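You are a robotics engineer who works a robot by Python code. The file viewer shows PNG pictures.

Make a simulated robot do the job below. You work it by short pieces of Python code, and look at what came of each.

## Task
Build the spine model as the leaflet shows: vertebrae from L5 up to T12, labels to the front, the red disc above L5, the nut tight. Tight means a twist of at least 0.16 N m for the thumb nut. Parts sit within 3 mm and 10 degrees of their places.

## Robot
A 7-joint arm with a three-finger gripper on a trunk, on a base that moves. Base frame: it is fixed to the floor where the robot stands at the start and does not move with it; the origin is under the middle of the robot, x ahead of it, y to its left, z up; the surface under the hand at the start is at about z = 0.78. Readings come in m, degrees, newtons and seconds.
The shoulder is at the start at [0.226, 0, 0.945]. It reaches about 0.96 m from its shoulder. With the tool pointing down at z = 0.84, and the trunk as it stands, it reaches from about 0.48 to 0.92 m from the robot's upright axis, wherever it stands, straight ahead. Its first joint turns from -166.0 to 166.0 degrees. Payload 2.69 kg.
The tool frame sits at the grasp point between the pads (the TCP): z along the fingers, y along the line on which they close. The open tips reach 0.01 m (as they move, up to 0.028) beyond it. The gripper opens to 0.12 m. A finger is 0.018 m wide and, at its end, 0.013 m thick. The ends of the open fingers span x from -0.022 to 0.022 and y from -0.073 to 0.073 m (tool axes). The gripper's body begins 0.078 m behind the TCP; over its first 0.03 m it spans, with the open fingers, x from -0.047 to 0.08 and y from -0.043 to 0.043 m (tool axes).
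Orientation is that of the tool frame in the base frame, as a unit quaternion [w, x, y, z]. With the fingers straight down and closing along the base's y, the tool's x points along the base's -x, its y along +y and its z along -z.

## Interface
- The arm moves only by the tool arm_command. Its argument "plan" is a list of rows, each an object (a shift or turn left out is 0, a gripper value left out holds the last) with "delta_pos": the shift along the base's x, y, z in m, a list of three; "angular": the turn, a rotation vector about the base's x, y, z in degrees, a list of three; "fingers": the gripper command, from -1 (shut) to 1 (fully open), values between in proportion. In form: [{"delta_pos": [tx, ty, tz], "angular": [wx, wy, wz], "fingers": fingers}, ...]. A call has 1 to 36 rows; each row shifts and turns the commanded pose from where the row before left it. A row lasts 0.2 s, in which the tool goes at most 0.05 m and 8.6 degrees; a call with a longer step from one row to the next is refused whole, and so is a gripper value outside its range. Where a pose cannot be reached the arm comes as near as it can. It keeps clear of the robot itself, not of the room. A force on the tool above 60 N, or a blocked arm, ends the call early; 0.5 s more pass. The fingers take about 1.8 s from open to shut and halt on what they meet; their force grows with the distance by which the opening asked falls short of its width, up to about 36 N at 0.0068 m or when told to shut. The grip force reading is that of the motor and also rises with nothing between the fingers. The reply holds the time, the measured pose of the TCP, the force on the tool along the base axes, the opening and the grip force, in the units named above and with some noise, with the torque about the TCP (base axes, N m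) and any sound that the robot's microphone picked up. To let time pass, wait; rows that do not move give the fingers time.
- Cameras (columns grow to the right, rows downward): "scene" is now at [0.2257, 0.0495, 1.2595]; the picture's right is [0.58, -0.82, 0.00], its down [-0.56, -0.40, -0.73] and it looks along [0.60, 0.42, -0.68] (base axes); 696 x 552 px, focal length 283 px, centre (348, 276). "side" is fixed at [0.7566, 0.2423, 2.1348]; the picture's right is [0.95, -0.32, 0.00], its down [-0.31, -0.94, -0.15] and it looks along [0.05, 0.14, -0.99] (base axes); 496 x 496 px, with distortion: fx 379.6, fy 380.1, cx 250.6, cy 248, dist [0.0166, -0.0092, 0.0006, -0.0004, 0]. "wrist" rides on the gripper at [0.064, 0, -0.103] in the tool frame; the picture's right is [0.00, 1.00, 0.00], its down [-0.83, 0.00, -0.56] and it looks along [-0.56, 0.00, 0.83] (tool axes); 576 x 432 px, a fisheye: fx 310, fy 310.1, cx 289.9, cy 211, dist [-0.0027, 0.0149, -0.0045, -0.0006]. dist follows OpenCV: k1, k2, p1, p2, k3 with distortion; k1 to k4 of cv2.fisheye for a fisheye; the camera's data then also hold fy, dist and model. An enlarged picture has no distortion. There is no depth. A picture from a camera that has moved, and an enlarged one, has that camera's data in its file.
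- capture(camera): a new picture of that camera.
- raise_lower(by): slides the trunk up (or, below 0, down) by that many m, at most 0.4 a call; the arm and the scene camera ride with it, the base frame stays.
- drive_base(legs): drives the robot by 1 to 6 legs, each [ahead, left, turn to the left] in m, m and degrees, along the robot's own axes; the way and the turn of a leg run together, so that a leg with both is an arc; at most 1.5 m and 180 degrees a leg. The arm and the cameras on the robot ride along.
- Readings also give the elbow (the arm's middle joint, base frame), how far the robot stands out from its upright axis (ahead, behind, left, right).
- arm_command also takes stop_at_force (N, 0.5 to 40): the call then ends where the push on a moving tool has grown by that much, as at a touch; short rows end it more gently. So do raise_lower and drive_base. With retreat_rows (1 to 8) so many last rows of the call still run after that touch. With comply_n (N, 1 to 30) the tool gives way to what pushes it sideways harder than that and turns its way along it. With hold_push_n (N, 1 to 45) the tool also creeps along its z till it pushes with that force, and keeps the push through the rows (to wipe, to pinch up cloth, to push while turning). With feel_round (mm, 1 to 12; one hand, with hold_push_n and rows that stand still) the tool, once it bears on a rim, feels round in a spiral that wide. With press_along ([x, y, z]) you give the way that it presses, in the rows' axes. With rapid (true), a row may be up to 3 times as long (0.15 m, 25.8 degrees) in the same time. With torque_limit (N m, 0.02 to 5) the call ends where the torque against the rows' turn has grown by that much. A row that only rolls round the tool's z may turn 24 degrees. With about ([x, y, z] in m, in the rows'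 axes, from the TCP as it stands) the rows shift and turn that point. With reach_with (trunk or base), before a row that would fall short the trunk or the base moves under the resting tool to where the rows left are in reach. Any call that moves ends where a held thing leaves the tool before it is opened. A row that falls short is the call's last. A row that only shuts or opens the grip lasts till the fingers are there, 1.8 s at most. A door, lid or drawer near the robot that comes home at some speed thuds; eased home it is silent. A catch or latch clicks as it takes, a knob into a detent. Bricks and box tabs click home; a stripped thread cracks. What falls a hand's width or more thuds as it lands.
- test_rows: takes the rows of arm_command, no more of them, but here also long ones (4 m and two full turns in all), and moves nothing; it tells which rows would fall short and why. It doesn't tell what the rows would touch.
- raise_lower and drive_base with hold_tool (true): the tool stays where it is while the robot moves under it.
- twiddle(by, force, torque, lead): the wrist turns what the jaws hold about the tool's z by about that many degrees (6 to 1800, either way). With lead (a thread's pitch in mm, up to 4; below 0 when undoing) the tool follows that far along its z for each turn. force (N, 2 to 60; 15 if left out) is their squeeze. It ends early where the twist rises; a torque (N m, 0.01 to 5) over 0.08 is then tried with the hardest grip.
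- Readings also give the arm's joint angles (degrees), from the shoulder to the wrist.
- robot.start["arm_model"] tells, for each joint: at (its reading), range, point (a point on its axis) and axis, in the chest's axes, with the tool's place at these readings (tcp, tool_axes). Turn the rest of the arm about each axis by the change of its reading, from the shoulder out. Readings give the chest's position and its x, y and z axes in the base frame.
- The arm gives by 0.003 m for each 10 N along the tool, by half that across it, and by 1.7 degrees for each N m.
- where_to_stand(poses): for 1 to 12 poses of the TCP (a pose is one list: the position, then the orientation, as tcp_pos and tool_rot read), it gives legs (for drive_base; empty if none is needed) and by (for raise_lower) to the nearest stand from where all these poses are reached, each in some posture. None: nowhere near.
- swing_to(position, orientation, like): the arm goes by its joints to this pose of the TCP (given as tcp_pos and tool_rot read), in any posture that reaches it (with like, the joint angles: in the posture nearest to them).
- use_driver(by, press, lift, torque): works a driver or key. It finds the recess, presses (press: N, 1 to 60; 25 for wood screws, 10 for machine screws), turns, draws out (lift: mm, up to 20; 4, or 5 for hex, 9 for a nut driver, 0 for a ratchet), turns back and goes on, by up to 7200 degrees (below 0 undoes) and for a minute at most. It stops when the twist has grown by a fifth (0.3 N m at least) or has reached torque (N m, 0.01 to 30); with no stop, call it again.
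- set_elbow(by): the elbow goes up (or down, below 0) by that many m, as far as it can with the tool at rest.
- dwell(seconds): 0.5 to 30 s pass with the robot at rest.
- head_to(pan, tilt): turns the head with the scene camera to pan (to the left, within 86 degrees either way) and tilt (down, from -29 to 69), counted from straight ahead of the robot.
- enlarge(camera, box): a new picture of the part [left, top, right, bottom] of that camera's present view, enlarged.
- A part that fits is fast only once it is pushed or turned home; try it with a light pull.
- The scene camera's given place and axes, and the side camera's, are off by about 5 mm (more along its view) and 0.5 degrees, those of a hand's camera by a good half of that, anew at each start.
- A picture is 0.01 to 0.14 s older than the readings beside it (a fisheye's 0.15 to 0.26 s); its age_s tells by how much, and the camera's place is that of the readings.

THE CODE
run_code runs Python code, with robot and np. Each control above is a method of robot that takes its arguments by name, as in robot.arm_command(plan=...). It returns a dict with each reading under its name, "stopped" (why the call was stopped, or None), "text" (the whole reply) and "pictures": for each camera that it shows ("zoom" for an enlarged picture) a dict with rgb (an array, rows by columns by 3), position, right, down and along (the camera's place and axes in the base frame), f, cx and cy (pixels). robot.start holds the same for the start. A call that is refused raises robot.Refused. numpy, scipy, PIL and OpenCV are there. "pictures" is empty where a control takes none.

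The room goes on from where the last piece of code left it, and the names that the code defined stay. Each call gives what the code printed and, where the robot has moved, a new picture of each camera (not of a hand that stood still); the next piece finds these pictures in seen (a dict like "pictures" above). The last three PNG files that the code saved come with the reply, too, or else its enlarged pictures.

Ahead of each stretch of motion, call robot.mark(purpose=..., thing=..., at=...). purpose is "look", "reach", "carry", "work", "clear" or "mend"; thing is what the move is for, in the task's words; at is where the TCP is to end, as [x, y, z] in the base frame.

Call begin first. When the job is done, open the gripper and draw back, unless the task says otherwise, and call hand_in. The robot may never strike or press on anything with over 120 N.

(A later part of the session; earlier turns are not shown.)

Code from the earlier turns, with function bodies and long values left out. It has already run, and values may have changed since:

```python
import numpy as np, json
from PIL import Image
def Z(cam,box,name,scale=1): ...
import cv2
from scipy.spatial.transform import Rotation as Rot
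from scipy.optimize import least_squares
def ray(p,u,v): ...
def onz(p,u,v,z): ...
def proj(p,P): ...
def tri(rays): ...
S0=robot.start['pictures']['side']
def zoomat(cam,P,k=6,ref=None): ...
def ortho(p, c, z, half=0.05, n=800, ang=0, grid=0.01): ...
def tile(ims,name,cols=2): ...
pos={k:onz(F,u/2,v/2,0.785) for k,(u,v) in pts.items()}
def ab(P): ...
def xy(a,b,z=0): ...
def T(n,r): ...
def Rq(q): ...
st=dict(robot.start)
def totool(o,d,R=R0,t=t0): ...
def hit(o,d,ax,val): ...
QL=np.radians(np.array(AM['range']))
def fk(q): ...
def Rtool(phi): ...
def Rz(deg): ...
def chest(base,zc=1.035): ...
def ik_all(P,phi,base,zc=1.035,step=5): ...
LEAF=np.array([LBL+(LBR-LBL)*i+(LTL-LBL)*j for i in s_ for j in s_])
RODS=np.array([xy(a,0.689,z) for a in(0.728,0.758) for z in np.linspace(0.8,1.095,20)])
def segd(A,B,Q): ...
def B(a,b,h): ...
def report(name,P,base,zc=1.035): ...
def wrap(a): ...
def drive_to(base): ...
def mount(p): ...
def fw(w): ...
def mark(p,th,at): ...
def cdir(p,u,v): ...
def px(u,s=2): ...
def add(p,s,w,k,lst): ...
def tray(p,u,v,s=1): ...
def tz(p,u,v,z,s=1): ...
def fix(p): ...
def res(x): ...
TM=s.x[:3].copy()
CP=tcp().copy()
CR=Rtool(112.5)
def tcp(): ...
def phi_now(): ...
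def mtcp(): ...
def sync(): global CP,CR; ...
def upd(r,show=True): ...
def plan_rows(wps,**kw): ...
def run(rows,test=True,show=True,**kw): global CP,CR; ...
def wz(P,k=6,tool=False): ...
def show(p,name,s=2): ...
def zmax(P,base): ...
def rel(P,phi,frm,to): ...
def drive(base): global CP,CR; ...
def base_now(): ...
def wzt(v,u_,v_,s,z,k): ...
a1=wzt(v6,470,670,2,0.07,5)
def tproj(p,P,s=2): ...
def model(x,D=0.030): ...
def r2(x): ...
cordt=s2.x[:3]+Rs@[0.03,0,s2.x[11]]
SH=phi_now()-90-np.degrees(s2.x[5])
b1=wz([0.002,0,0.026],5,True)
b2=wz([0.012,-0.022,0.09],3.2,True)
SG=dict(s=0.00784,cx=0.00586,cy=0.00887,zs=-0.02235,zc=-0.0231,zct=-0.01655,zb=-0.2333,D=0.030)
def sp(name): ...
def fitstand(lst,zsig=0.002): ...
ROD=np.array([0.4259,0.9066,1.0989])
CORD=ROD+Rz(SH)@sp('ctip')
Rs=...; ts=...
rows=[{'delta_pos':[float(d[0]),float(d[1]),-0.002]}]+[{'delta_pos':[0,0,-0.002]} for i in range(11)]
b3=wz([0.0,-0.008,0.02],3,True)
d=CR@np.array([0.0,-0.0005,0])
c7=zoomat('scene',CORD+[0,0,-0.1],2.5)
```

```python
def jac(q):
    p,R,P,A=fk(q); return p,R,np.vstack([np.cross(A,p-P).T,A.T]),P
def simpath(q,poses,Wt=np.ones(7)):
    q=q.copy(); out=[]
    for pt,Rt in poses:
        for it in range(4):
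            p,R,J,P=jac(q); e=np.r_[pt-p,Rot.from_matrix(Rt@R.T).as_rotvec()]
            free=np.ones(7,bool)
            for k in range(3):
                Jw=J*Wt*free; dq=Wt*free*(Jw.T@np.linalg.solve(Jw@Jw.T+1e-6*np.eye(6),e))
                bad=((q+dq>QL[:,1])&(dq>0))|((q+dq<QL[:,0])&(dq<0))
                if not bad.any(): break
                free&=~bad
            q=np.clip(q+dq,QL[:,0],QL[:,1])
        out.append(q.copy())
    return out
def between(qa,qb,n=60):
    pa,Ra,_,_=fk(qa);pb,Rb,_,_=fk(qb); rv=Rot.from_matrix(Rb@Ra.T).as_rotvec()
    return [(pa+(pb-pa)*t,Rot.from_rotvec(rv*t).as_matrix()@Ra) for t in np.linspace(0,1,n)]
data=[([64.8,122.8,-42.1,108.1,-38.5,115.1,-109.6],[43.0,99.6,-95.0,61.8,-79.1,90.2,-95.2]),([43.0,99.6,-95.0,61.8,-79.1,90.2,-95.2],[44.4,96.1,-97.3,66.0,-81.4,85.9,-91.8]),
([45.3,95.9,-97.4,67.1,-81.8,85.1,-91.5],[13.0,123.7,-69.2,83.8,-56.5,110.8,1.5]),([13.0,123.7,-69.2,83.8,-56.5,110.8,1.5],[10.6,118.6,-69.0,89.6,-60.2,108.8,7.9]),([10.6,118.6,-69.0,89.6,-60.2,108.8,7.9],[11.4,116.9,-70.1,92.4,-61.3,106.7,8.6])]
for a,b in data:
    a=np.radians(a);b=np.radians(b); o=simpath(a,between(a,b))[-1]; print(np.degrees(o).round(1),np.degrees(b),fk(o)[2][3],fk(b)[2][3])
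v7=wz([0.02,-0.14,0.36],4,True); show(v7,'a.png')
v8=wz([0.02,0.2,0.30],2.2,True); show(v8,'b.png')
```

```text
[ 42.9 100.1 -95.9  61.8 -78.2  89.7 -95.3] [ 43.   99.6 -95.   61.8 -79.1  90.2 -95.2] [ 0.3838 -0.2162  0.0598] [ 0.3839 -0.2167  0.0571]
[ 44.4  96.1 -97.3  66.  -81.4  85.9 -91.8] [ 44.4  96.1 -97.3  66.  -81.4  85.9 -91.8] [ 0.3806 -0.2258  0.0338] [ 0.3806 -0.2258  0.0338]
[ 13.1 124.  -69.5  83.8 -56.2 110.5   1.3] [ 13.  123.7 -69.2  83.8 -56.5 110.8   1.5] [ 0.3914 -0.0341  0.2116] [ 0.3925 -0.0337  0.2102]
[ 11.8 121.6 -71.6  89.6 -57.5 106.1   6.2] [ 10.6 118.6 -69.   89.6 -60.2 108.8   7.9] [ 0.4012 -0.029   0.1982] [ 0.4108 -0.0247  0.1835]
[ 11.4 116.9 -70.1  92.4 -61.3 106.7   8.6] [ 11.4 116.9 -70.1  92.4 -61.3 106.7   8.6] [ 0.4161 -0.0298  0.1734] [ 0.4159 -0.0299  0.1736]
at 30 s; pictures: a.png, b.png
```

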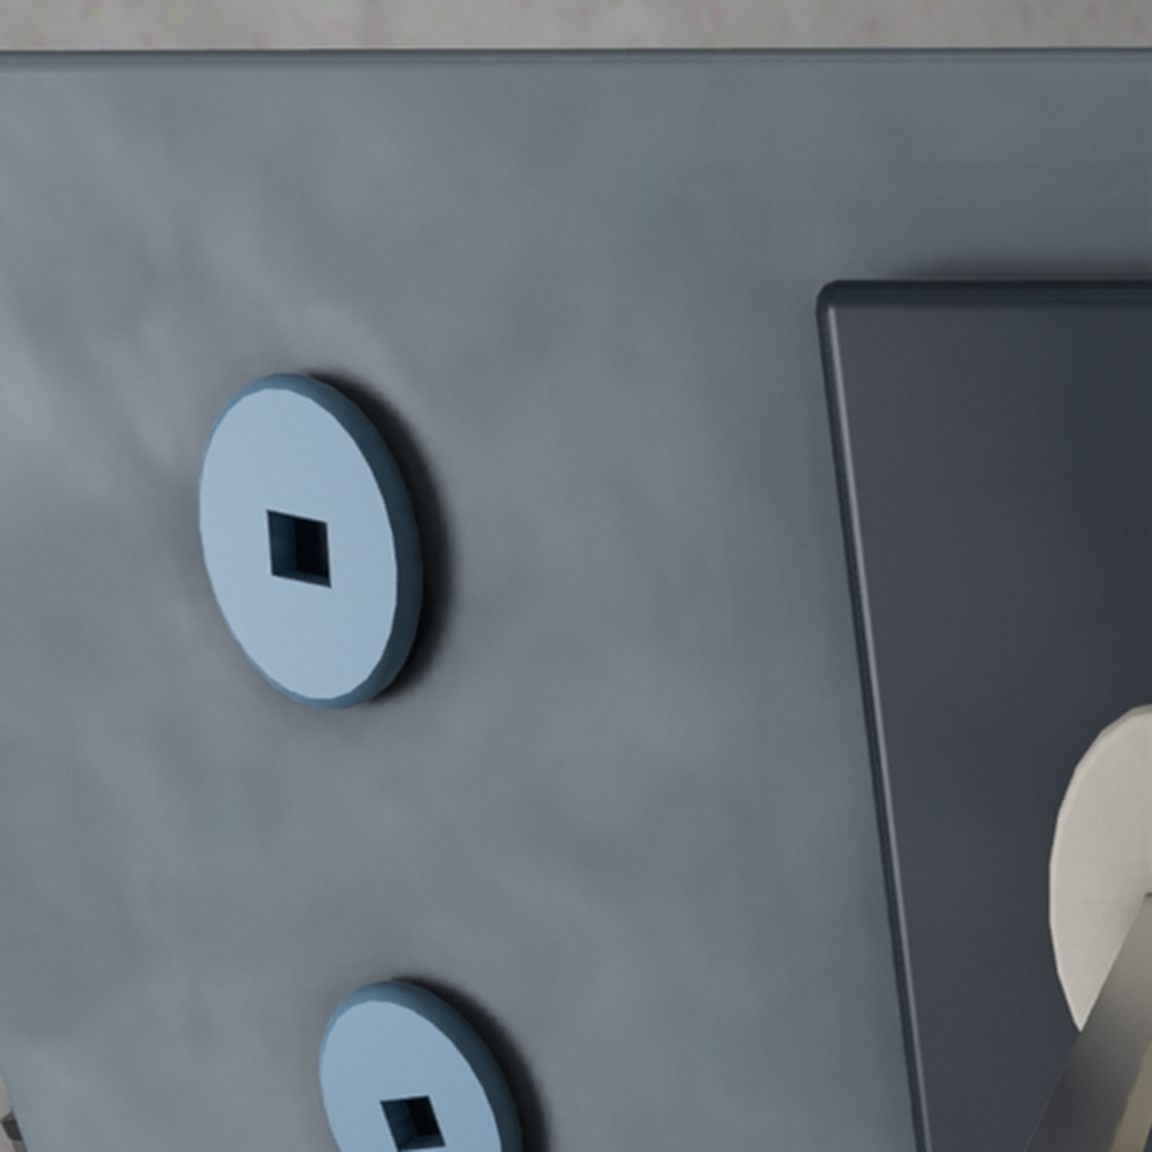

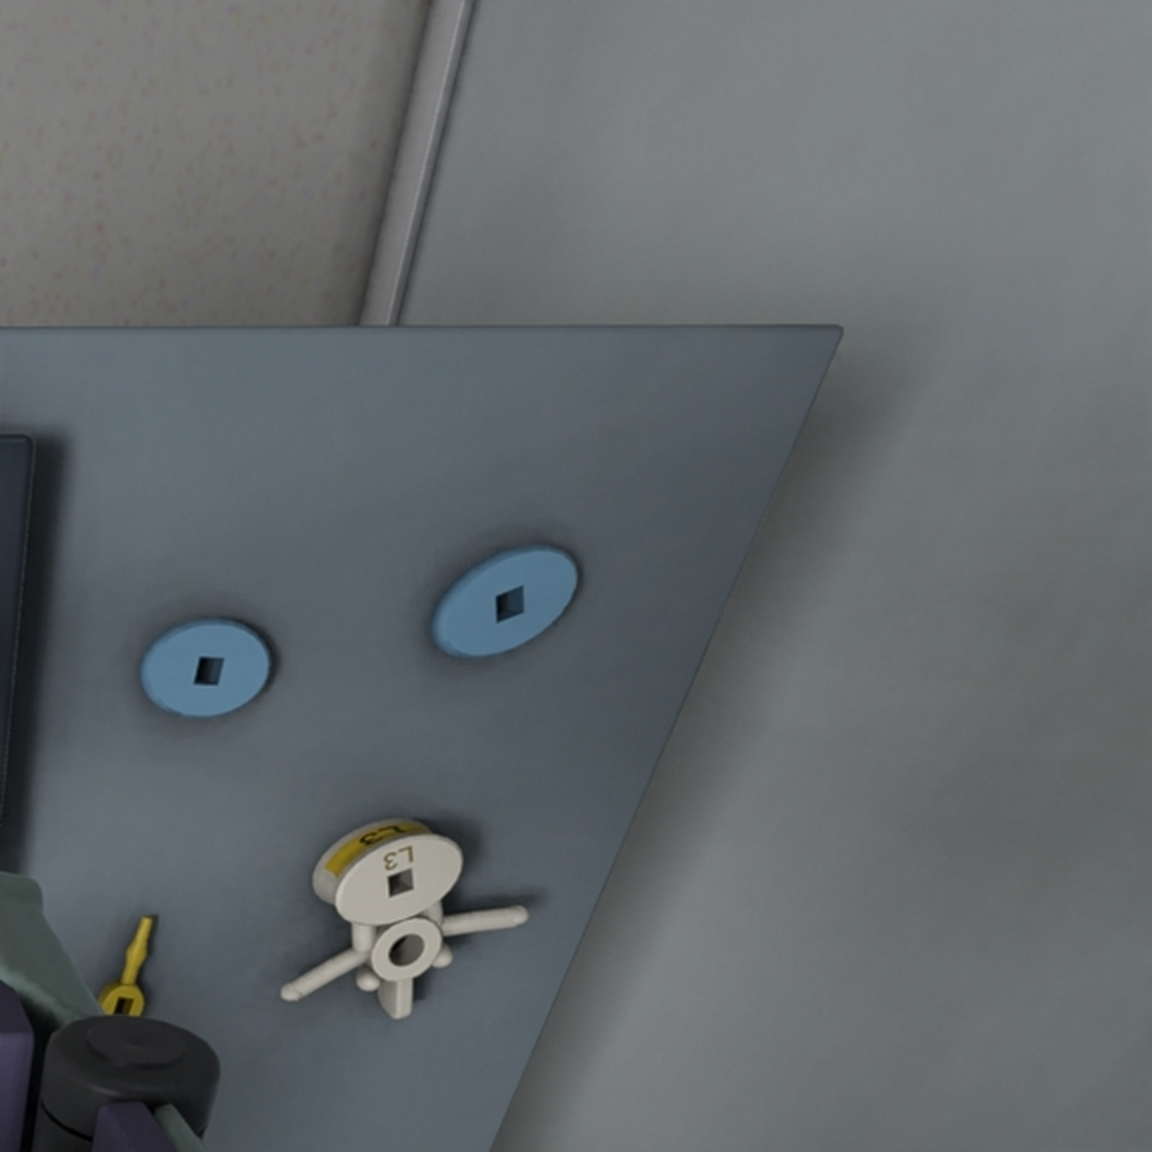

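```python
TZ=0.780
def wortho(p,c,z,half=0.04,n=640,ang=None):
    q=fix(p); return ortho(q,c,z,half,n,0 if ang is None else ang,grid=0)
def blob(p,c,z,color,half=0.04,n=640):
    im=np.array(wortho(p,c,z,half,n,90)).astype(float); r,g,b=im[...,0],im[...,1],im[...,2]; S_=r+g+b+1
    if color=='blue': m=((b-r)/S_>0.135)&(S_>120)
    elif color=='red': m=((r-g)/S_>0.2)
    elif color=='yellow': m=((r-b)/S_>0.15)
    m=cv2.morphologyEx(m.astype(np.uint8),cv2.MORPH_OPEN,np.ones((3,3),np.uint8))
    cs,_=cv2.findContours(m,cv2.RETR_EXTERNAL,cv2.CHAIN_APPROX_NONE)
    cs=[k for k in cs if cv2.contourArea(k)>200]
    k=min(cs,key=lambda k:np.linalg.norm(k[:,0].mean(0)-n/2)-0.3*np.sqrt(cv2.contourArea(k)))
    f=np.zeros_like(m); cv2.drawContours(f,[k],-1,1,-1); M=cv2.moments(f); s=2*half/n
    cx,cy=M['m10']/M['m00'],M['m01']/M['m00']; C=np.array([[M['mu20'],-M['mu11']],[-M['mu11'],M['mu02']]])/M['m00']; ev,V=np.linalg.eigh(C)
    P=np.array([c[0]+(cx+0.5-n/2)*s,c[1]-(cy+0.5-n/2)*s,z]); ang=np.degrees(np.arctan2(V[1,1],V[0,1]))%180
    vis=im.astype(np.uint8).copy(); cv2.drawContours(vis,[k],-1,(255,0,255),1)
    return P,ang,4*np.sqrt(ev[::-1])*s*1000,Image.fromarray(vis)
ims=[]; PART={}
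for k in ['blueA','blueB','blueC','blueD']:
    p=wz(pos[k],5); P,a,sz,im=blob(p,pos[k],TZ+0.0045,'blue',n=400); ims.append(im); PART[k]=(P,a); print(k,P,P-pos[k],a,sz)
tile(ims,'a.png',4)
def qnow(): return np.radians(st['joint angles'])
def chest_now(): return np.array(st['chest position']),np.array(st['chest axes']).T
def armclear(q,ch=None):
    c,Rc=ch or chest_now(); p,R,P,A=fk(q); P=c+P@Rc.T; p=c+Rc@p; R=Rc@R
    S,E,W=P[1],P[3],P[5]; E3=S+0.36*(Rc@A[2]); F0=W-0.36*(Rc@A[4])
    cam=p+R@np.array([0.07,0,-0.115])
    d=lambda Q:dict(up=segd(S,E3,Q)-0.055,el=np.linalg.norm(Q-E,axis=1).min()-0.08,fo=segd(F0,W,Q)-0.045,hand=segd(W,p-R[:,2]*0.08,Q)-0.056,cam=np.linalg.norm(Q-cam,axis=1).min()-0.025,fin=segd(p-R[:,2]*0.08,p+R[:,2]*0.028,Q)-0.05)
    return d(LEAF),d(RODS),E
def simrows(rows,q=None,P0=None,R0=None,ch=None,verbose=True):
    c,Rc=ch or chest_now(); q=qnow() if q is None else q
    p,R,_,_=fk(q); poses=[]
    for row in rows:
        dp=Rc.T@np.array(row.get('delta_pos',[0,0,0])); dr=Rc.T@np.radians(row.get('angular',[0,0,0]))
        for k in range(2): p=p+dp/2; R=Rot.from_rotvec(dr/2).as_matrix()@R; poses.append((p,R))
    qs=simpath(q,poses); cl=[armclear(x,(c,Rc)) for x in qs]
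    if verbose:
        print(' leaf',{k:round(min(x[0][k] for x in cl),3) for k in cl[0][0]},'\n rods',{k:round(min(x[1][k] for x in cl),3) for k in cl[0][0] if k!='fin'},'\n end q',np.degrees(qs[-1]).round(0),'elbow',cl[-1][2],'miss %.4f'%max(np.linalg.norm(fk(x)[0]-ps[0]) for x,ps in zip(qs,poses)))
    return qs
for k,ph in [('blueA',PART['blueA'][1]-90),('blueB',PART['blueB'][1]-90),('blueC',PART['blueC'][1]+90),('blueD',PART['blueD'][1]+90)]:
    P=PART[k][0]; print(k,ph)
    rows=plan_rows([CP+[0,0,0.06],[P[0],P[1],1.14],[P[0],P[1],0.808]],phi=ph,turn=(0.15,0.8)); simrows(rows)
```

```text
blueA [0.2846 0.8981 0.7845] [ 0.003   0.0081 -0.0005] 107.00324264421907 [58.0697 22.9198]
blueB [0.3052 0.803  0.7845] [-0.0032 -0.002  -0.0005] 31.05260533252968 [9.1684 1.7079]
blueC [0.5775 0.9707 0.7845] [-0.0068 -0.0009 -0.0005] 16.569840556215354 [47.0236 32.365 ]
blueD [0.664  1.0264 0.7845] [-0.0077 -0.0026 -0.0005] 38.27347194053709 [47.8779 33.0135]
blueA 17.00324264421907
 leaf {'up': np.float64(0.076), 'el': np.float64(0.064), 'fo': np.float64(0.041), 'hand': np.float64(0.117), 'cam': np.float64(0.129), 'fin': np.float64(0.063)} 
 rods {'up': np.float64(0.238), 'el': np.float64(0.178), 'fo': np.float64(0.036), 'hand': np.float64(0.022), 'cam': np.float64(0.05)} 
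 end q [  -6.  115. -105.  120.  -73.   66.  131.] elbow [0.551  0.695  1.1822] miss 0.0000
blueB -58.94739466747032
 leaf {'up': np.float64(0.088), 'el': np.float64(0.09), 'fo': np.float64(0.004), 'hand': np.float64(-0.054), 'cam': np.float64(-0.019), 'fin': np.float64(-0.044)} 
 rods {'up': np.float64(0.321), 'el': np.float64(0.281), 'fo': np.float64(0.035), 'hand': np.float64(0.021), 'cam': np.float64(0.106)} 
 end q [  22.  124. -107.  122.  -62.   59.  171.] elbow [0.6013 0.5459 1.2289] miss 0.1658
blueC 106.56984055621535
 leaf {'up': np.float64(-0.036), 'el': np.float64(-0.034), 'fo': np.float64(0.034), 'hand': np.float64(0.119), 'cam': np.float64(0.222), 'fin': np.float64(0.064)} 
 rods {'up': np.float64(0.295), 'el': np.float64(0.245), 'fo': np.float64(0.088), 'hand': np.float64(0.024), 'cam': np.float64(0.108)} 
 end q [ 12.  94. -93.  88. -86.  87.  -2.] elbow [0.6369 0.614  1.058 ] miss 0.0000
blueD 128.2734719405371
 leaf {'up': np.float64(-0.051), 'el': np.float64(-0.031), 'fo': np.float64(0.032), 'hand': np.float64(0.118), 'cam': np.float64(0.221), 'fin': np.float64(0.063)} 
 rods {'up': np.float64(0.165), 'el': np.float64(0.114), 'fo': np.float64(0.155), 'hand': np.float64(0.023), 'cam': np.float64(0.107)} 
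 end q [  3.  89. -87.  60. -92.  92. -41.] elbow [0.6094 0.6683 1.0326] miss 0.0021
at 30 s; pictures: a.png
```

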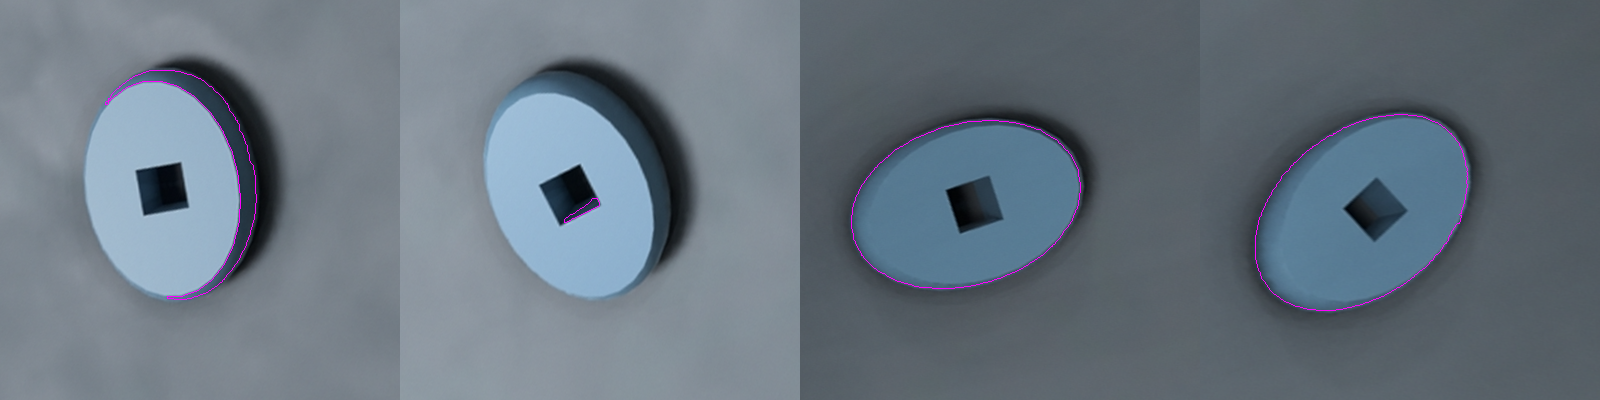

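```python
TM=TM+[0,0,-0.002]; ROD=np.array([0.4261,0.9068,1.098]); CORD=ROD+Rz(SH)@sp('ctip')
from scipy.ndimage import map_coordinates,gaussian_filter
from scipy.optimize import minimize
def fitrect(p,c,z,ang,size,frame='world',search=0.002,half=0.03,n=600,free=True,sides=(1,1,1,1),da=8):
    """fit a rectangle's edges on the plane z; c and ang in the world or the tool frame (x right, y up in the picture for world)"""
    s=(np.arange(n)+0.5-n/2)*2*half/n
    P=np.stack(np.broadcast_arrays(c[0]+s[None,:],c[1]+s[:,None],np.full((1,1),z)),-1).reshape(-1,3)
    Pt=(P-p['tcp'])@p['Rt'] if frame=='world' else P
    uv=tproj(p,Pt,1).reshape(n,n,2).astype(np.float32); im=cv2.remap(p['rgb'],uv[...,0],uv[...,1],cv2.INTER_CUBIC)
    g=gaussian_filter(np.log(im.astype(float)+12),(2,2,0)); k=n/2/half; t=np.linspace(-0.42,0.42,24)
    def pts(x):
        a=x[2]; u=np.array([np.cos(a),np.sin(a)]); v=np.array([-u[1],u[0]]); sx,sy=size[0]*x[3],size[1]*x[3]; out=[]
        for nn,tt,dn,dt in((u,v,sx,sy),(-u,v,sx,sy),(v,u,sy,sx),(-v,u,sy,sx)): out.append((x[:2]+nn*dn/2+t[:,None]*tt*dt,nn))
        return out
    def val(Q): 
        ij=(Q*k+n/2-0.5); return np.stack([map_coordinates(g[...,ch],[ij[:,1],ij[:,0]],order=1) for ch in range(3)],1)
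    def cost(x): return -sum(w*np.sqrt(np.linalg.norm(val(Q+nn*0.0002)-val(Q-nn*0.0002),axis=1)+1e-4).mean() for (Q,nn),w in zip(pts(x),sides))
    cand=[np.array([dx,dy,np.radians(ang+d_),1.]) for dx in np.arange(-search,search+1e-6,0.0004) for dy in np.arange(-search,search+1e-6,0.0004) for d_ in np.arange(-da,da+0.1,4)]
    cs=np.array([cost(x) for x in cand]); sc=np.array([1e-3,1e-3,0.1,0.1 if free else 1e-9])
    best=min((minimize(lambda y:cost(cand[i]+y*sc),np.zeros(4),method='Nelder-Mead',options=dict(initial_simplex=np.vstack([np.zeros(4),np.eye(4)*0.3]),xatol=1e-3,fatol=1e-5)) for i in np.argsort(cs)[:1]),key=lambda r:r.fun)
    x=cand[np.argsort(cs)[0]]+best.x*sc
    vis=im.copy()
    for Q,nn in pts(x):
        for q_ in (Q*k+n/2-0.5)[::3]: cv2.circle(vis,(int(round(q_[0])),int(round(q_[1]))),1,(255,0,255),-1)
    vis=vis[::-1] if frame=='world' else vis.transpose(1,0,2)[::-1]
    return np.array([c[0]+x[0],c[1]+x[1],z]),np.degrees(x[2]),x[3],Image.fromarray(np.ascontiguousarray(vis))
ims=[]
for k,a in [('blueA',8.7),('blueB',26.5),('blueC',18),('blueD',43)]:
    p=wz(pos[k],6); c0=pos[k]+[-0.005,-0.001,0]
    P,an,sc,im=fitrect(p,c0,TZ+0.009,a,(0.0092,0.0092),search=0.004,n=400,da=0); ims.append(im); PART[k]=(P,an); print(k,P,an,sc)
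tile(ims,'a.png',4)
P,an=PART['blueA']
mark('reach','blue disc',[P[0],P[1],0.809])
rows=plan_rows([CP+CR@np.array([0,0.002,0])+[0,0,0.065],[P[0],P[1],1.14],[P[0],P[1],0.858]],phi=an,turn=(0.25,0.95),w=0.060,wwin=(0.25,1),round_=[0.025,0.08]); simrows(rows); print(len(rows))
```

```text
blueA [0.2749 0.8927 0.789 ] 9.85905182915173 0.9763917047139812
blueB [0.3032 0.8071 0.789 ] 27.141853481277412 0.9777261903850474
blueC [0.5785 0.9707 0.789 ] 18.29595675797174 0.97922297737521
blueD [0.6653 1.0267 0.789 ] 42.981709983406596 0.9804657192688894
 leaf {'up': np.float64(0.088), 'el': np.float64(0.091), 'fo': np.float64(0.091), 'hand': np.float64(0.118), 'cam': np.float64(0.121), 'fin': np.float64(0.063)} 
 rods {'up': np.float64(0.262), 'el': np.float64(0.206), 'fo': np.float64(0.062), 'hand': np.float64(0.022), 'cam': np.float64(0.056)} 
 end q [  -5.  123. -101.  120.  -64.   66.  136.] elbow [0.5345 0.6777 1.2273] miss 0.0000
23
at 30 s; pictures: a.png
```

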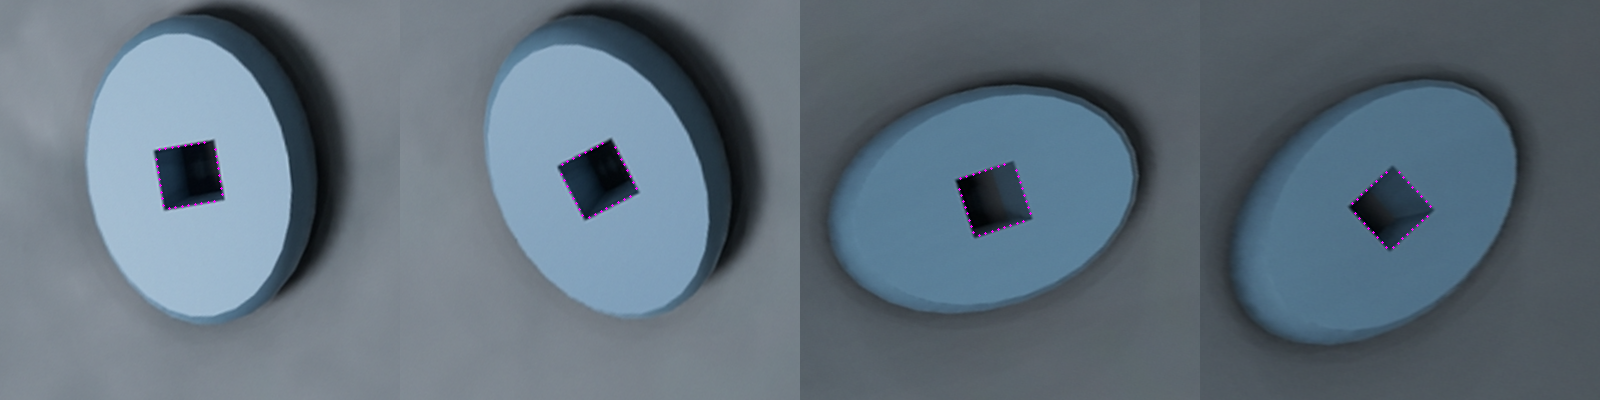

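```python
run(rows)
p=wz(P,4); P2,an2,sc,im=fitrect(p,P,TZ+0.009,an,(0.009,0.009),search=0.004,da=0); print(P2,an2,sc); im.save('a.png')
```

```text
t 35.2 tcp [0.2747, 0.8933, 0.8583] cmd [0.2749 0.8927 0.858 ] phi 9.87/9.86 tilt [ 0.05 -0.57] F [-0.3, 0.9, 0.0] M [-0.02, 0.01, 0.03] w 0.0598 gf 0.1
   q [-4.0, 107.1, -90.6, 119.3, -74.7, 81.5, 141.3] elbow [0.5726, 0.6907, 1.1396] base [0.1062, 0.3655, 29.3] trunk 0.001
[0.2775 0.8924 0.789 ] 10.326297752601429 0.9981093095871232
at 35 s; pictures: scene, wrist, side, a.png
```

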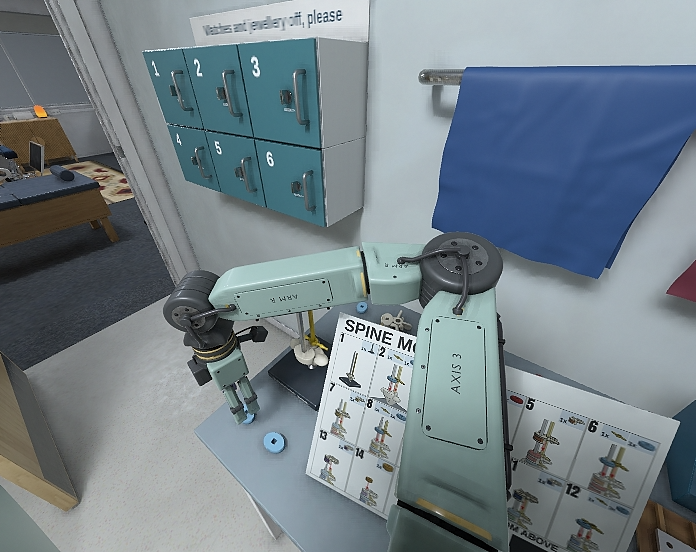

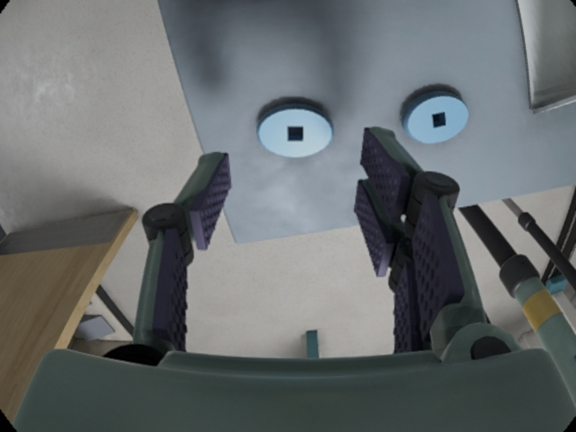

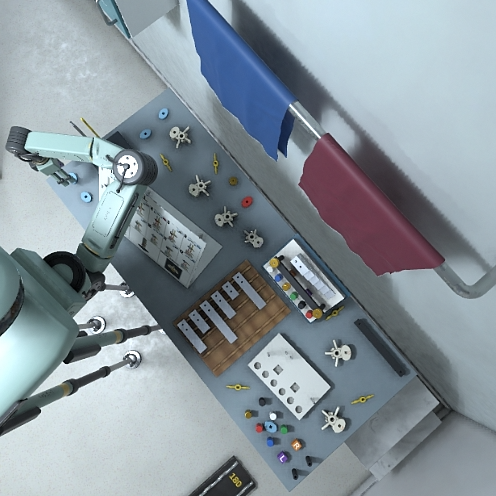

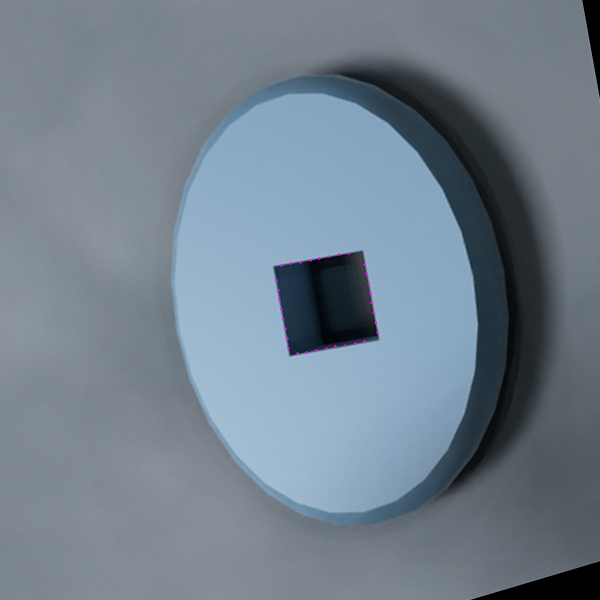

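```python
print(armclear(qnow()))
rows=plan_rows([[P2[0],P2[1],0.809]],phi=an2); simrows(rows)
c8=zoomat('scene',[0.46,0.805,1.08],2.5); show(c8,'a.png',1.5)
s8=zoomat('side',[0.46,0.805,1.08],3,ref=S0); show(s8,'b.png',2)
```

```text
({'up': np.float64(0.03162987606921248), 'el': np.float64(0.02451305000817429), 'fo': np.float64(0.040110439455016245), 'hand': np.float64(0.12399831816656295), 'cam': np.float64(0.1227157719711171), 'fin': np.float64(0.12379183337684567)}, {'up': np.float64(0.2370599799046456), 'el': np.float64(0.1773490109009584), 'fo': np.float64(0.04068379525846662), 'hand': np.float64(0.09639577473106867), 'cam': np.float64(0.058042517662400796), 'fin': np.float64(0.10265829847244064)}, array([0.5714, 0.6931, 1.1387]))
 leaf {'up': np.float64(0.014), 'el': np.float64(0.005), 'fo': np.float64(0.003), 'hand': np.float64(0.118), 'cam': np.float64(0.122), 'fin': np.float64(0.123)} 
 rods {'up': np.float64(0.23), 'el': np.float64(0.169), 'fo': np.float64(0.036), 'hand': np.float64(0.094), 'cam': np.float64(0.056)} 
 end q [ -5. 104. -96. 120. -80.  78. 142.] elbow [0.5738 0.7001 1.1154] miss 0.0000
at 35 s; pictures: a.png, b.png
```

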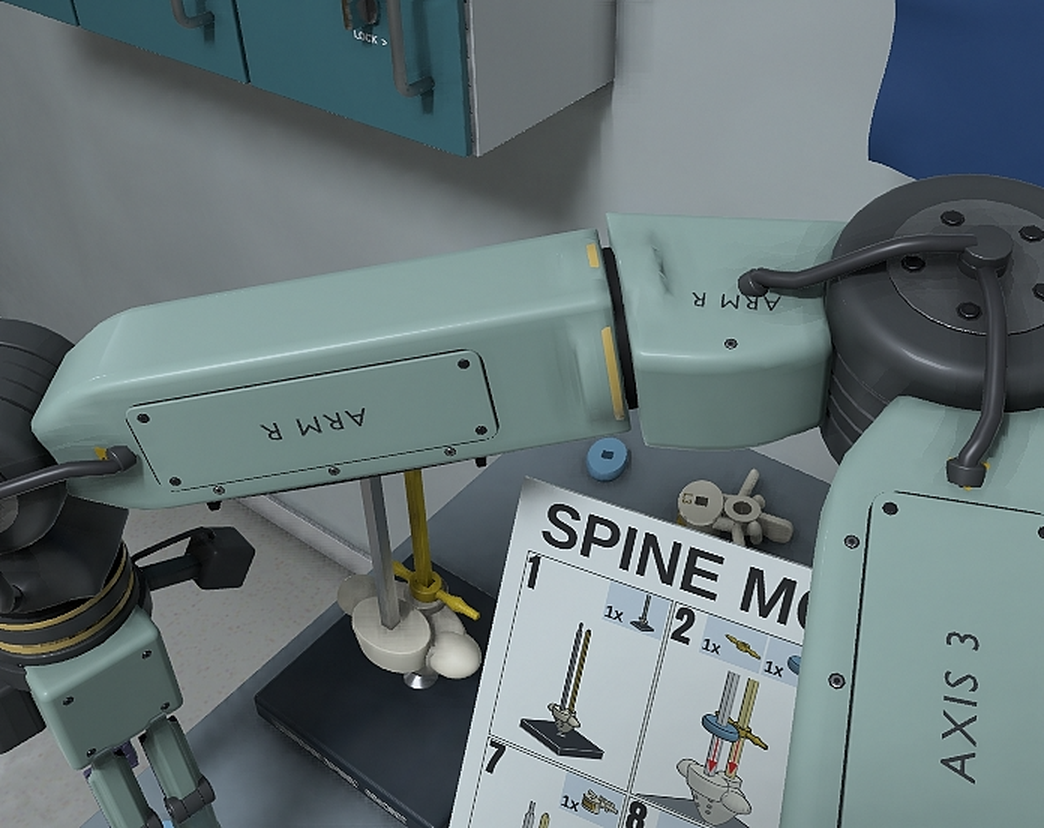

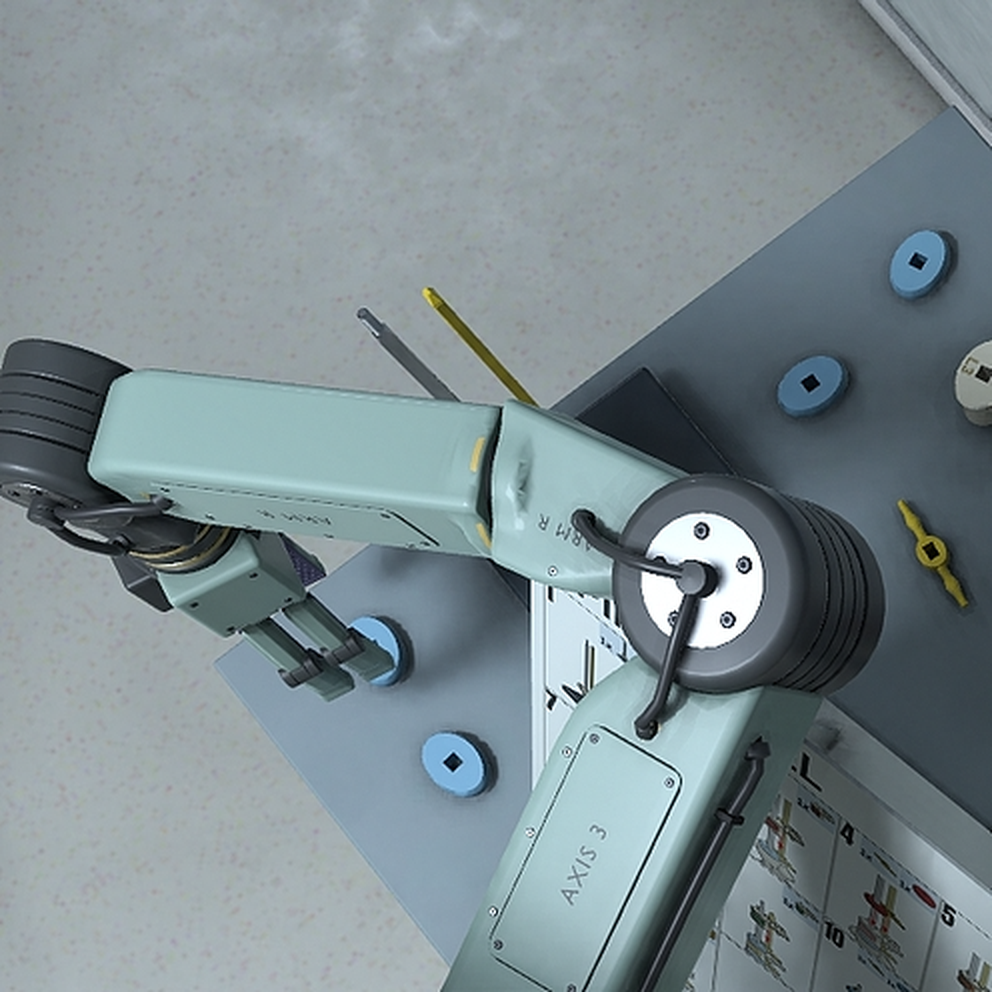

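```python
def elbow(by):
    r=upd(robot.set_elbow(by=float(by))); return r
r=elbow(0.09); print(r['text'][-300:])
p=wz(P,4); P2,an2,sc,im=fitrect(p,P2,TZ+0.009,an,(0.009,0.009),search=0.003,da=0); print(P2,an2,sc)
rows=plan_rows([[P2[0],P2[1],0.83],[P2[0],P2[1],0.8092]],phi=an2,vmax=0.016); simrows(rows)
```

```text
t 36.4 tcp [0.2749, 0.8933, 0.8585] cmd [0.2749 0.8927 0.858 ] phi 9.87/9.86 tilt [-0.06 -0.58] F [-0.1, -0.4, -1.0] M [-0.02, 0.02, 0.0] w 0.0598 gf 0.1
   q [-5.8, 123.1, -101.1, 119.3, -63.7, 66.1, 135.4] elbow [0.5336, 0.6766, 1.2291] base [0.1063, 0.3655, 29.3] trunk 0.001
766, 1.2291]
trunk travel left (down, up): [-0.612, 0.001]
robot x, y, heading: [0.1063, 0.3655, 29.3]
stands out: [0.604, 0.306, 0.429, 0.306]
chest position: [0.2158, 0.4269, 1.0351]
chest axes: [[0.8726, 0.4885, -0.0002], [-0.4885, 0.8726, 0.0], [0.0002, 0.0001, 1.0]]
head pan, tilt: [28.1, 36.0]
[0.2776 0.8921 0.789 ] 10.211352772946839 1.0094669389402176
 leaf {'up': np.float64(0.097), 'el': np.float64(0.085), 'fo': np.float64(0.057), 'hand': np.float64(0.118), 'cam': np.float64(0.122), 'fin': np.float64(0.123)} 
 rods {'up': np.float64(0.239), 'el': np.float64(0.18), 'fo': np.float64(0.044), 'hand': np.float64(0.093), 'cam': np.float64(0.055)} 
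 end q [  -8.  120. -107.  120.  -70.   62.  138.] elbow [0.5347 0.6963 1.204 ] miss 0.0000
at 36 s; pictures: scene, wrist, side, 120_zoom.png
```

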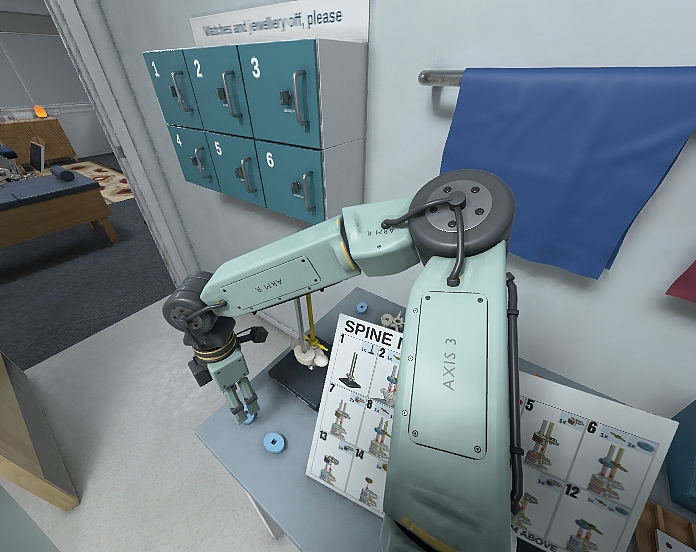

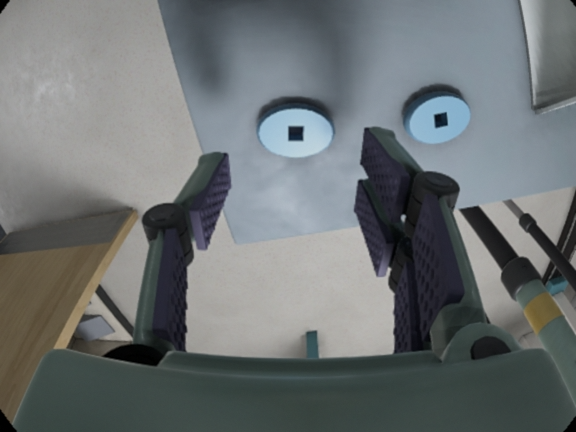

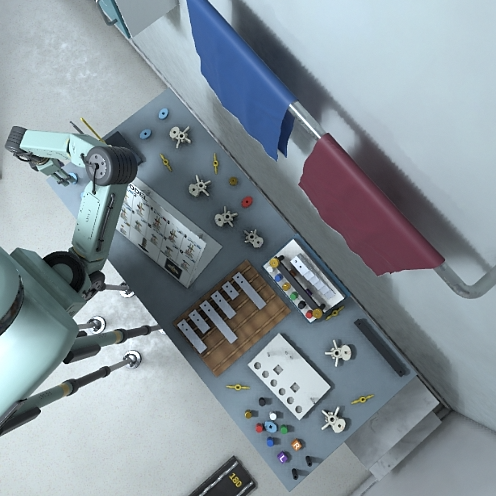

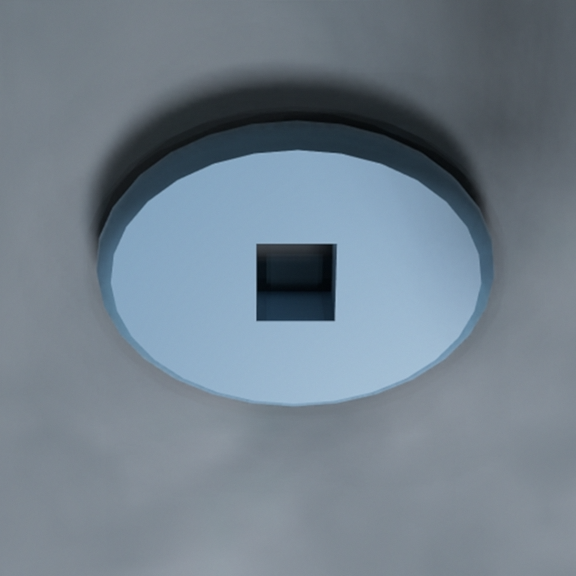

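```python
run(rows+[{},{'fingers':fw(0.041)}])
d1=wz([0,0,0.022],3,True); show(d1,'a.png')
```

```text
t 38.7 tcp [0.2785, 0.8909, 0.8099] cmd [0.2776 0.8921 0.8092] phi 10.44/10.21 tilt [-0.07 -0.47] F [-0.6, 1.2, 0.4] M [0.0, 0.01, -0.02] w 0.046 gf 20.2
   q [-5.5, 110.8, -100.7, 120.5, -76.1, 70.9, 140.5] elbow [0.5599, 0.6972, 1.1551] base [0.1062, 0.3655, 29.3] trunk 0.001
    {'mean force': [-0.08, -0.1, -0.3]}
at 39 s; pictures: scene, wrist, side, a.png
```

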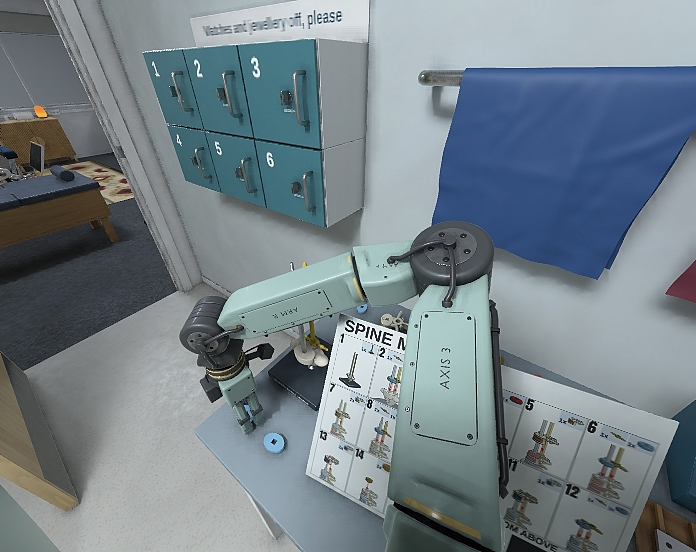

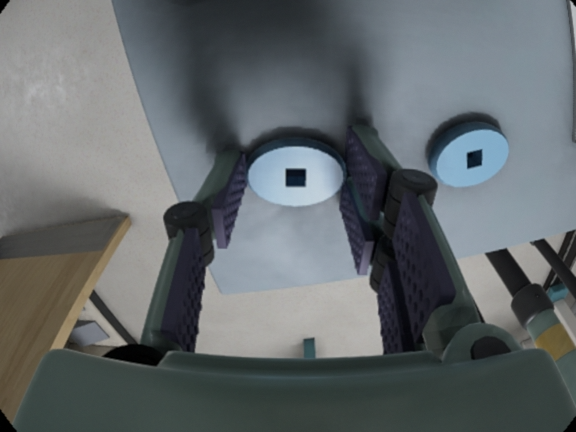

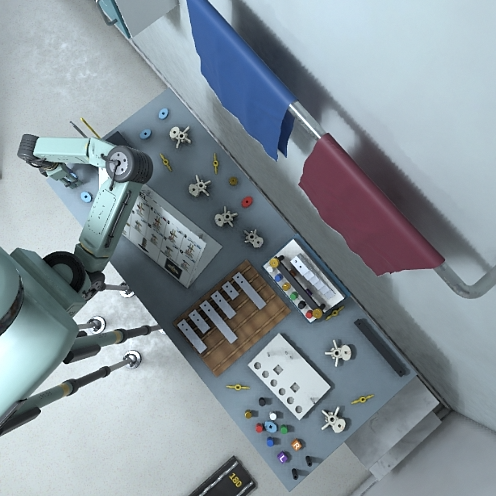

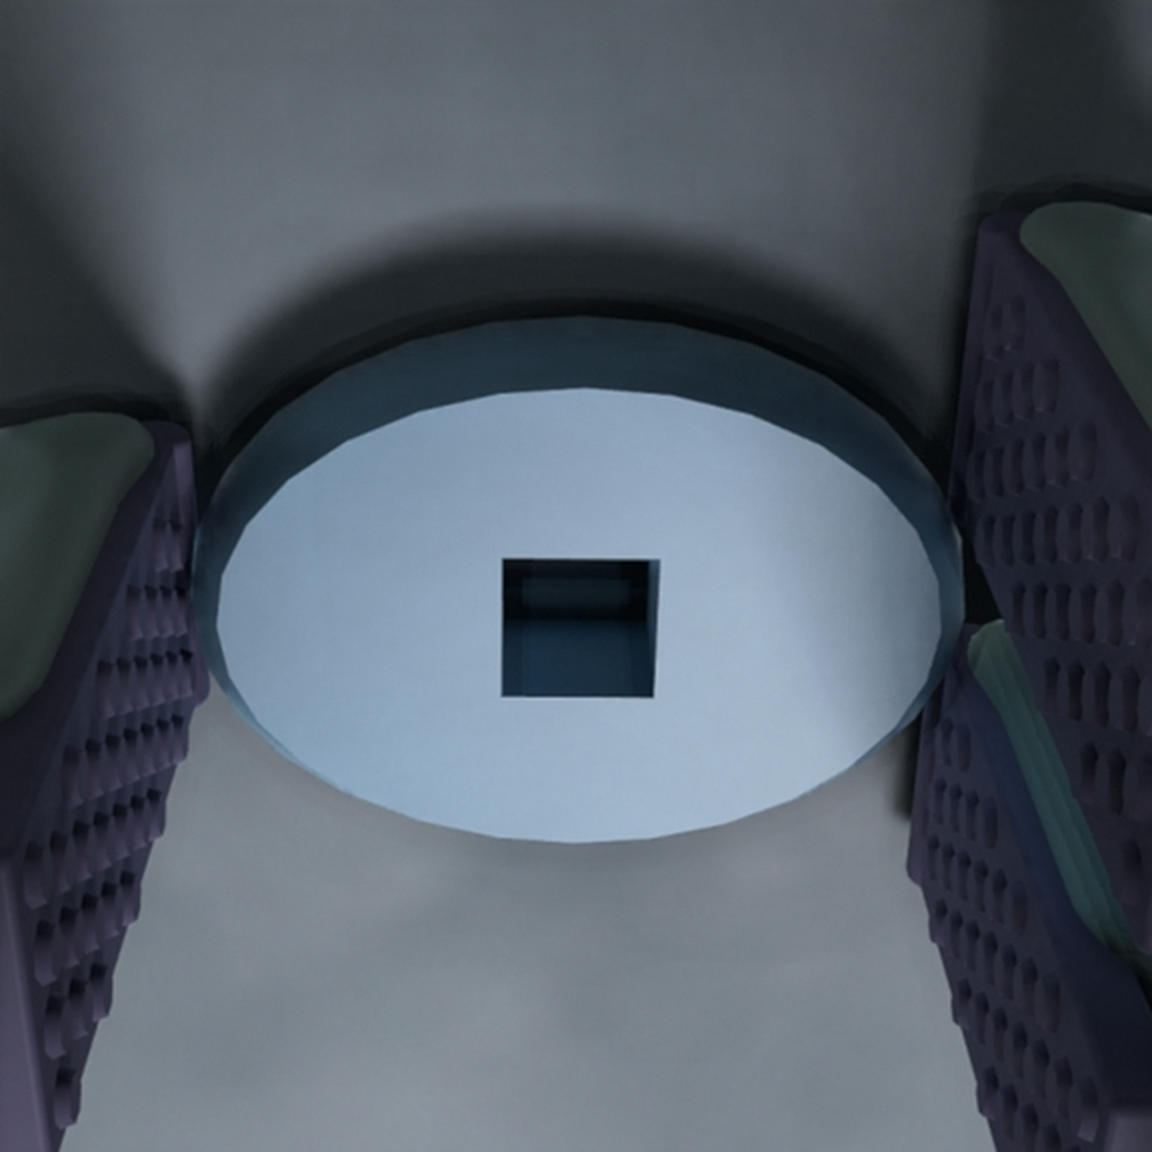

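```python
QM=QL.mean(1); QH=(QL[:,1]-QL[:,0])/2
NS=dict(k=0.05,u0=0.8)
def simpath(q,poses,Wt=None,ns=None):
    ns=ns or NS; q=q.copy(); out=[]
    for pt,Rt in poses:
        for it in range(3):
            p,R,J,P=jac(q); e=np.r_[pt-p,Rot.from_matrix(Rt@R.T).as_rotvec()]
            free=np.ones(7,bool); u=(q-QM)/QH; g=-np.sign(u)*np.maximum(np.abs(u)-ns['u0'],0)*ns['k']*(it==0)
            for k in range(3):
                Jw=J*free; Ji=Jw.T@np.linalg.inv(Jw@Jw.T+1e-6*np.eye(6)); dq=free*(Ji@e+g*free-Ji@(Jw@g))
                bad=((q+dq>QL[:,1])&(dq>0))|((q+dq<QL[:,0])&(dq<0))
                if not bad.any(): break
                free&=~bad
            q=np.clip(q+dq,QL[:,0],QL[:,1])
        out.append(q.copy())
    return out
def poses_of(qa,qb,n,hold=0):
    ps=between(qa,qb,n); return ps+[ps[-1]]*hold
D=[(data[0],34,3),(data[3],10,3),(data[4],24,3),(([-5.8,123.1,-101.1,119.3,-63.7,66.1,135.4],[-5.5,110.8,-100.7,120.5,-76.1,70.9,140.5]),len(rows)*2,10)]
# the reach to the disc, rebuilt
keep=(CP.copy(),CR.copy()); CP=np.array([0.4548,0.9158,1.0916]); CR=Rtool(110.57); PA,anA=PART['blueA']
rowsA=plan_rows([CP+CR@np.array([0,0.002,0])+[0,0,0.065],[PA[0],PA[1],1.14],[PA[0],PA[1],0.858]],phi=anA,turn=(0.25,0.95),round_=[0.025,0.08]); CP,CR=keep
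qA=np.radians([11.5,116.8,-70.2,92.5,-61.3,106.6,8.6])
for u0 in(0.7,0.8,0.85,0.9):
  for k in(0.1,0.3,1,3):
    NS.update(k=k,u0=u0); out=[]
    for (a,b),n,h in D: out.append(np.degrees(simpath(np.radians(a),poses_of(np.radians(a),np.radians(b),n,h))[-1][1])-b[1])
    out.append(np.degrees(simrows(rowsA+[{}],q=qA,verbose=False)[-1][1])-107.1)
    print(u0,k,np.round(out,1))
```

```text
0.7 0.1 [ 0.3  1.9 -0.4  2.7  5.7]
0.7 0.3 [ 0.3  0.5 -0.6 -5.9 -3. ]
0.7 1 [  1.2  -0.6  -0.6 -12.   -4.8]
0.7 3 [  1.9  -0.7  -0.6 -12.   -4.9]
0.8 0.1 [ 0.3  2.  -0.2  4.6  8.3]
0.8 0.3 [-0.   0.8 -0.3 -1.   0.5]
0.8 1 [ 0.1 -0.2 -0.3 -5.3 -2.6]
0.8 3 [ 0.3 -0.4 -0.3 -5.4 -2. ]
0.85 0.1 [ 0.4  2.1 -0.1  6.   9.9]
0.85 0.3 [ 0.1  1.  -0.2  2.1  4.1]
0.85 1 [-0.2 -0.1 -0.1 -1.   0.3]
0.85 3 [-0.2 -0.2 -0.1 -3.2 -1. ]
0.9 0.1 [ 0.6  2.2 -0.   7.3 12.1]
0.9 0.3 [0.5 1.2 0.  5.2 8.1]
0.9 1 [0.3 0.1 0.  3.4 5.1]
0.9 3 [ 0.1 -0.   0.   1.4  3.4]
at 39 s; pictures: none, as the robot has not moved
```

```python
NS.update(k=0.75,u0=0.85)
H=ROD-Rtool(SH)@np.array([0.015,0,0]); H[2]=1.148
mark('carry','blue disc',[ROD[0],ROD[1],1.04])
rows=plan_rows([[CP[0],CP[1],1.148],H],phi=SH,round_=0.07,turn=(0.2,0.9)); simrows(rows)
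run(rows)
e1=wz([0.022,0,0.06],3,True); show(e1,'a.png')
e2=wz([0.0,0,0.02],6,True)
c9=zoomat('scene',ROD+[0,0,0.01],6); show(c9,'b.png',1.5)
```

```text
leaf {'up': np.float64(0.052), 'el': np.float64(0.041), 'fo': np.float64(0.03), 'hand': np.float64(0.117), 'cam': np.float64(0.12), 'fin': np.float64(0.084)} 
 rods {'up': np.float64(0.234), 'el': np.float64(0.174), 'fo': np.float64(0.039), 'hand': np.float64(0.079), 'cam': np.float64(0.054)} 
 end q [  7. 119. -64.  89. -58. 114. 104.] elbow [0.5744 0.6215 1.2244] miss 0.0000
t 42.2 tcp [0.4121, 0.8998, 1.1488] cmd [0.4121 0.9014 1.148 ] phi 20.87/20.96 tilt [ 0.25 -0.07] F [-0.2, -0.7, -0.3] M [0.02, 0.02, 0.0] w 0.046 gf 20.7
   q [6.1, 117.3, -61.7, 89.7, -59.7, 115.2, 105.8] elbow [0.5789, 0.627, 1.2156] base [0.1062, 0.3655, 29.3] trunk 0.001
at 42 s; pictures: scene, wrist, side, a.png, b.png
```

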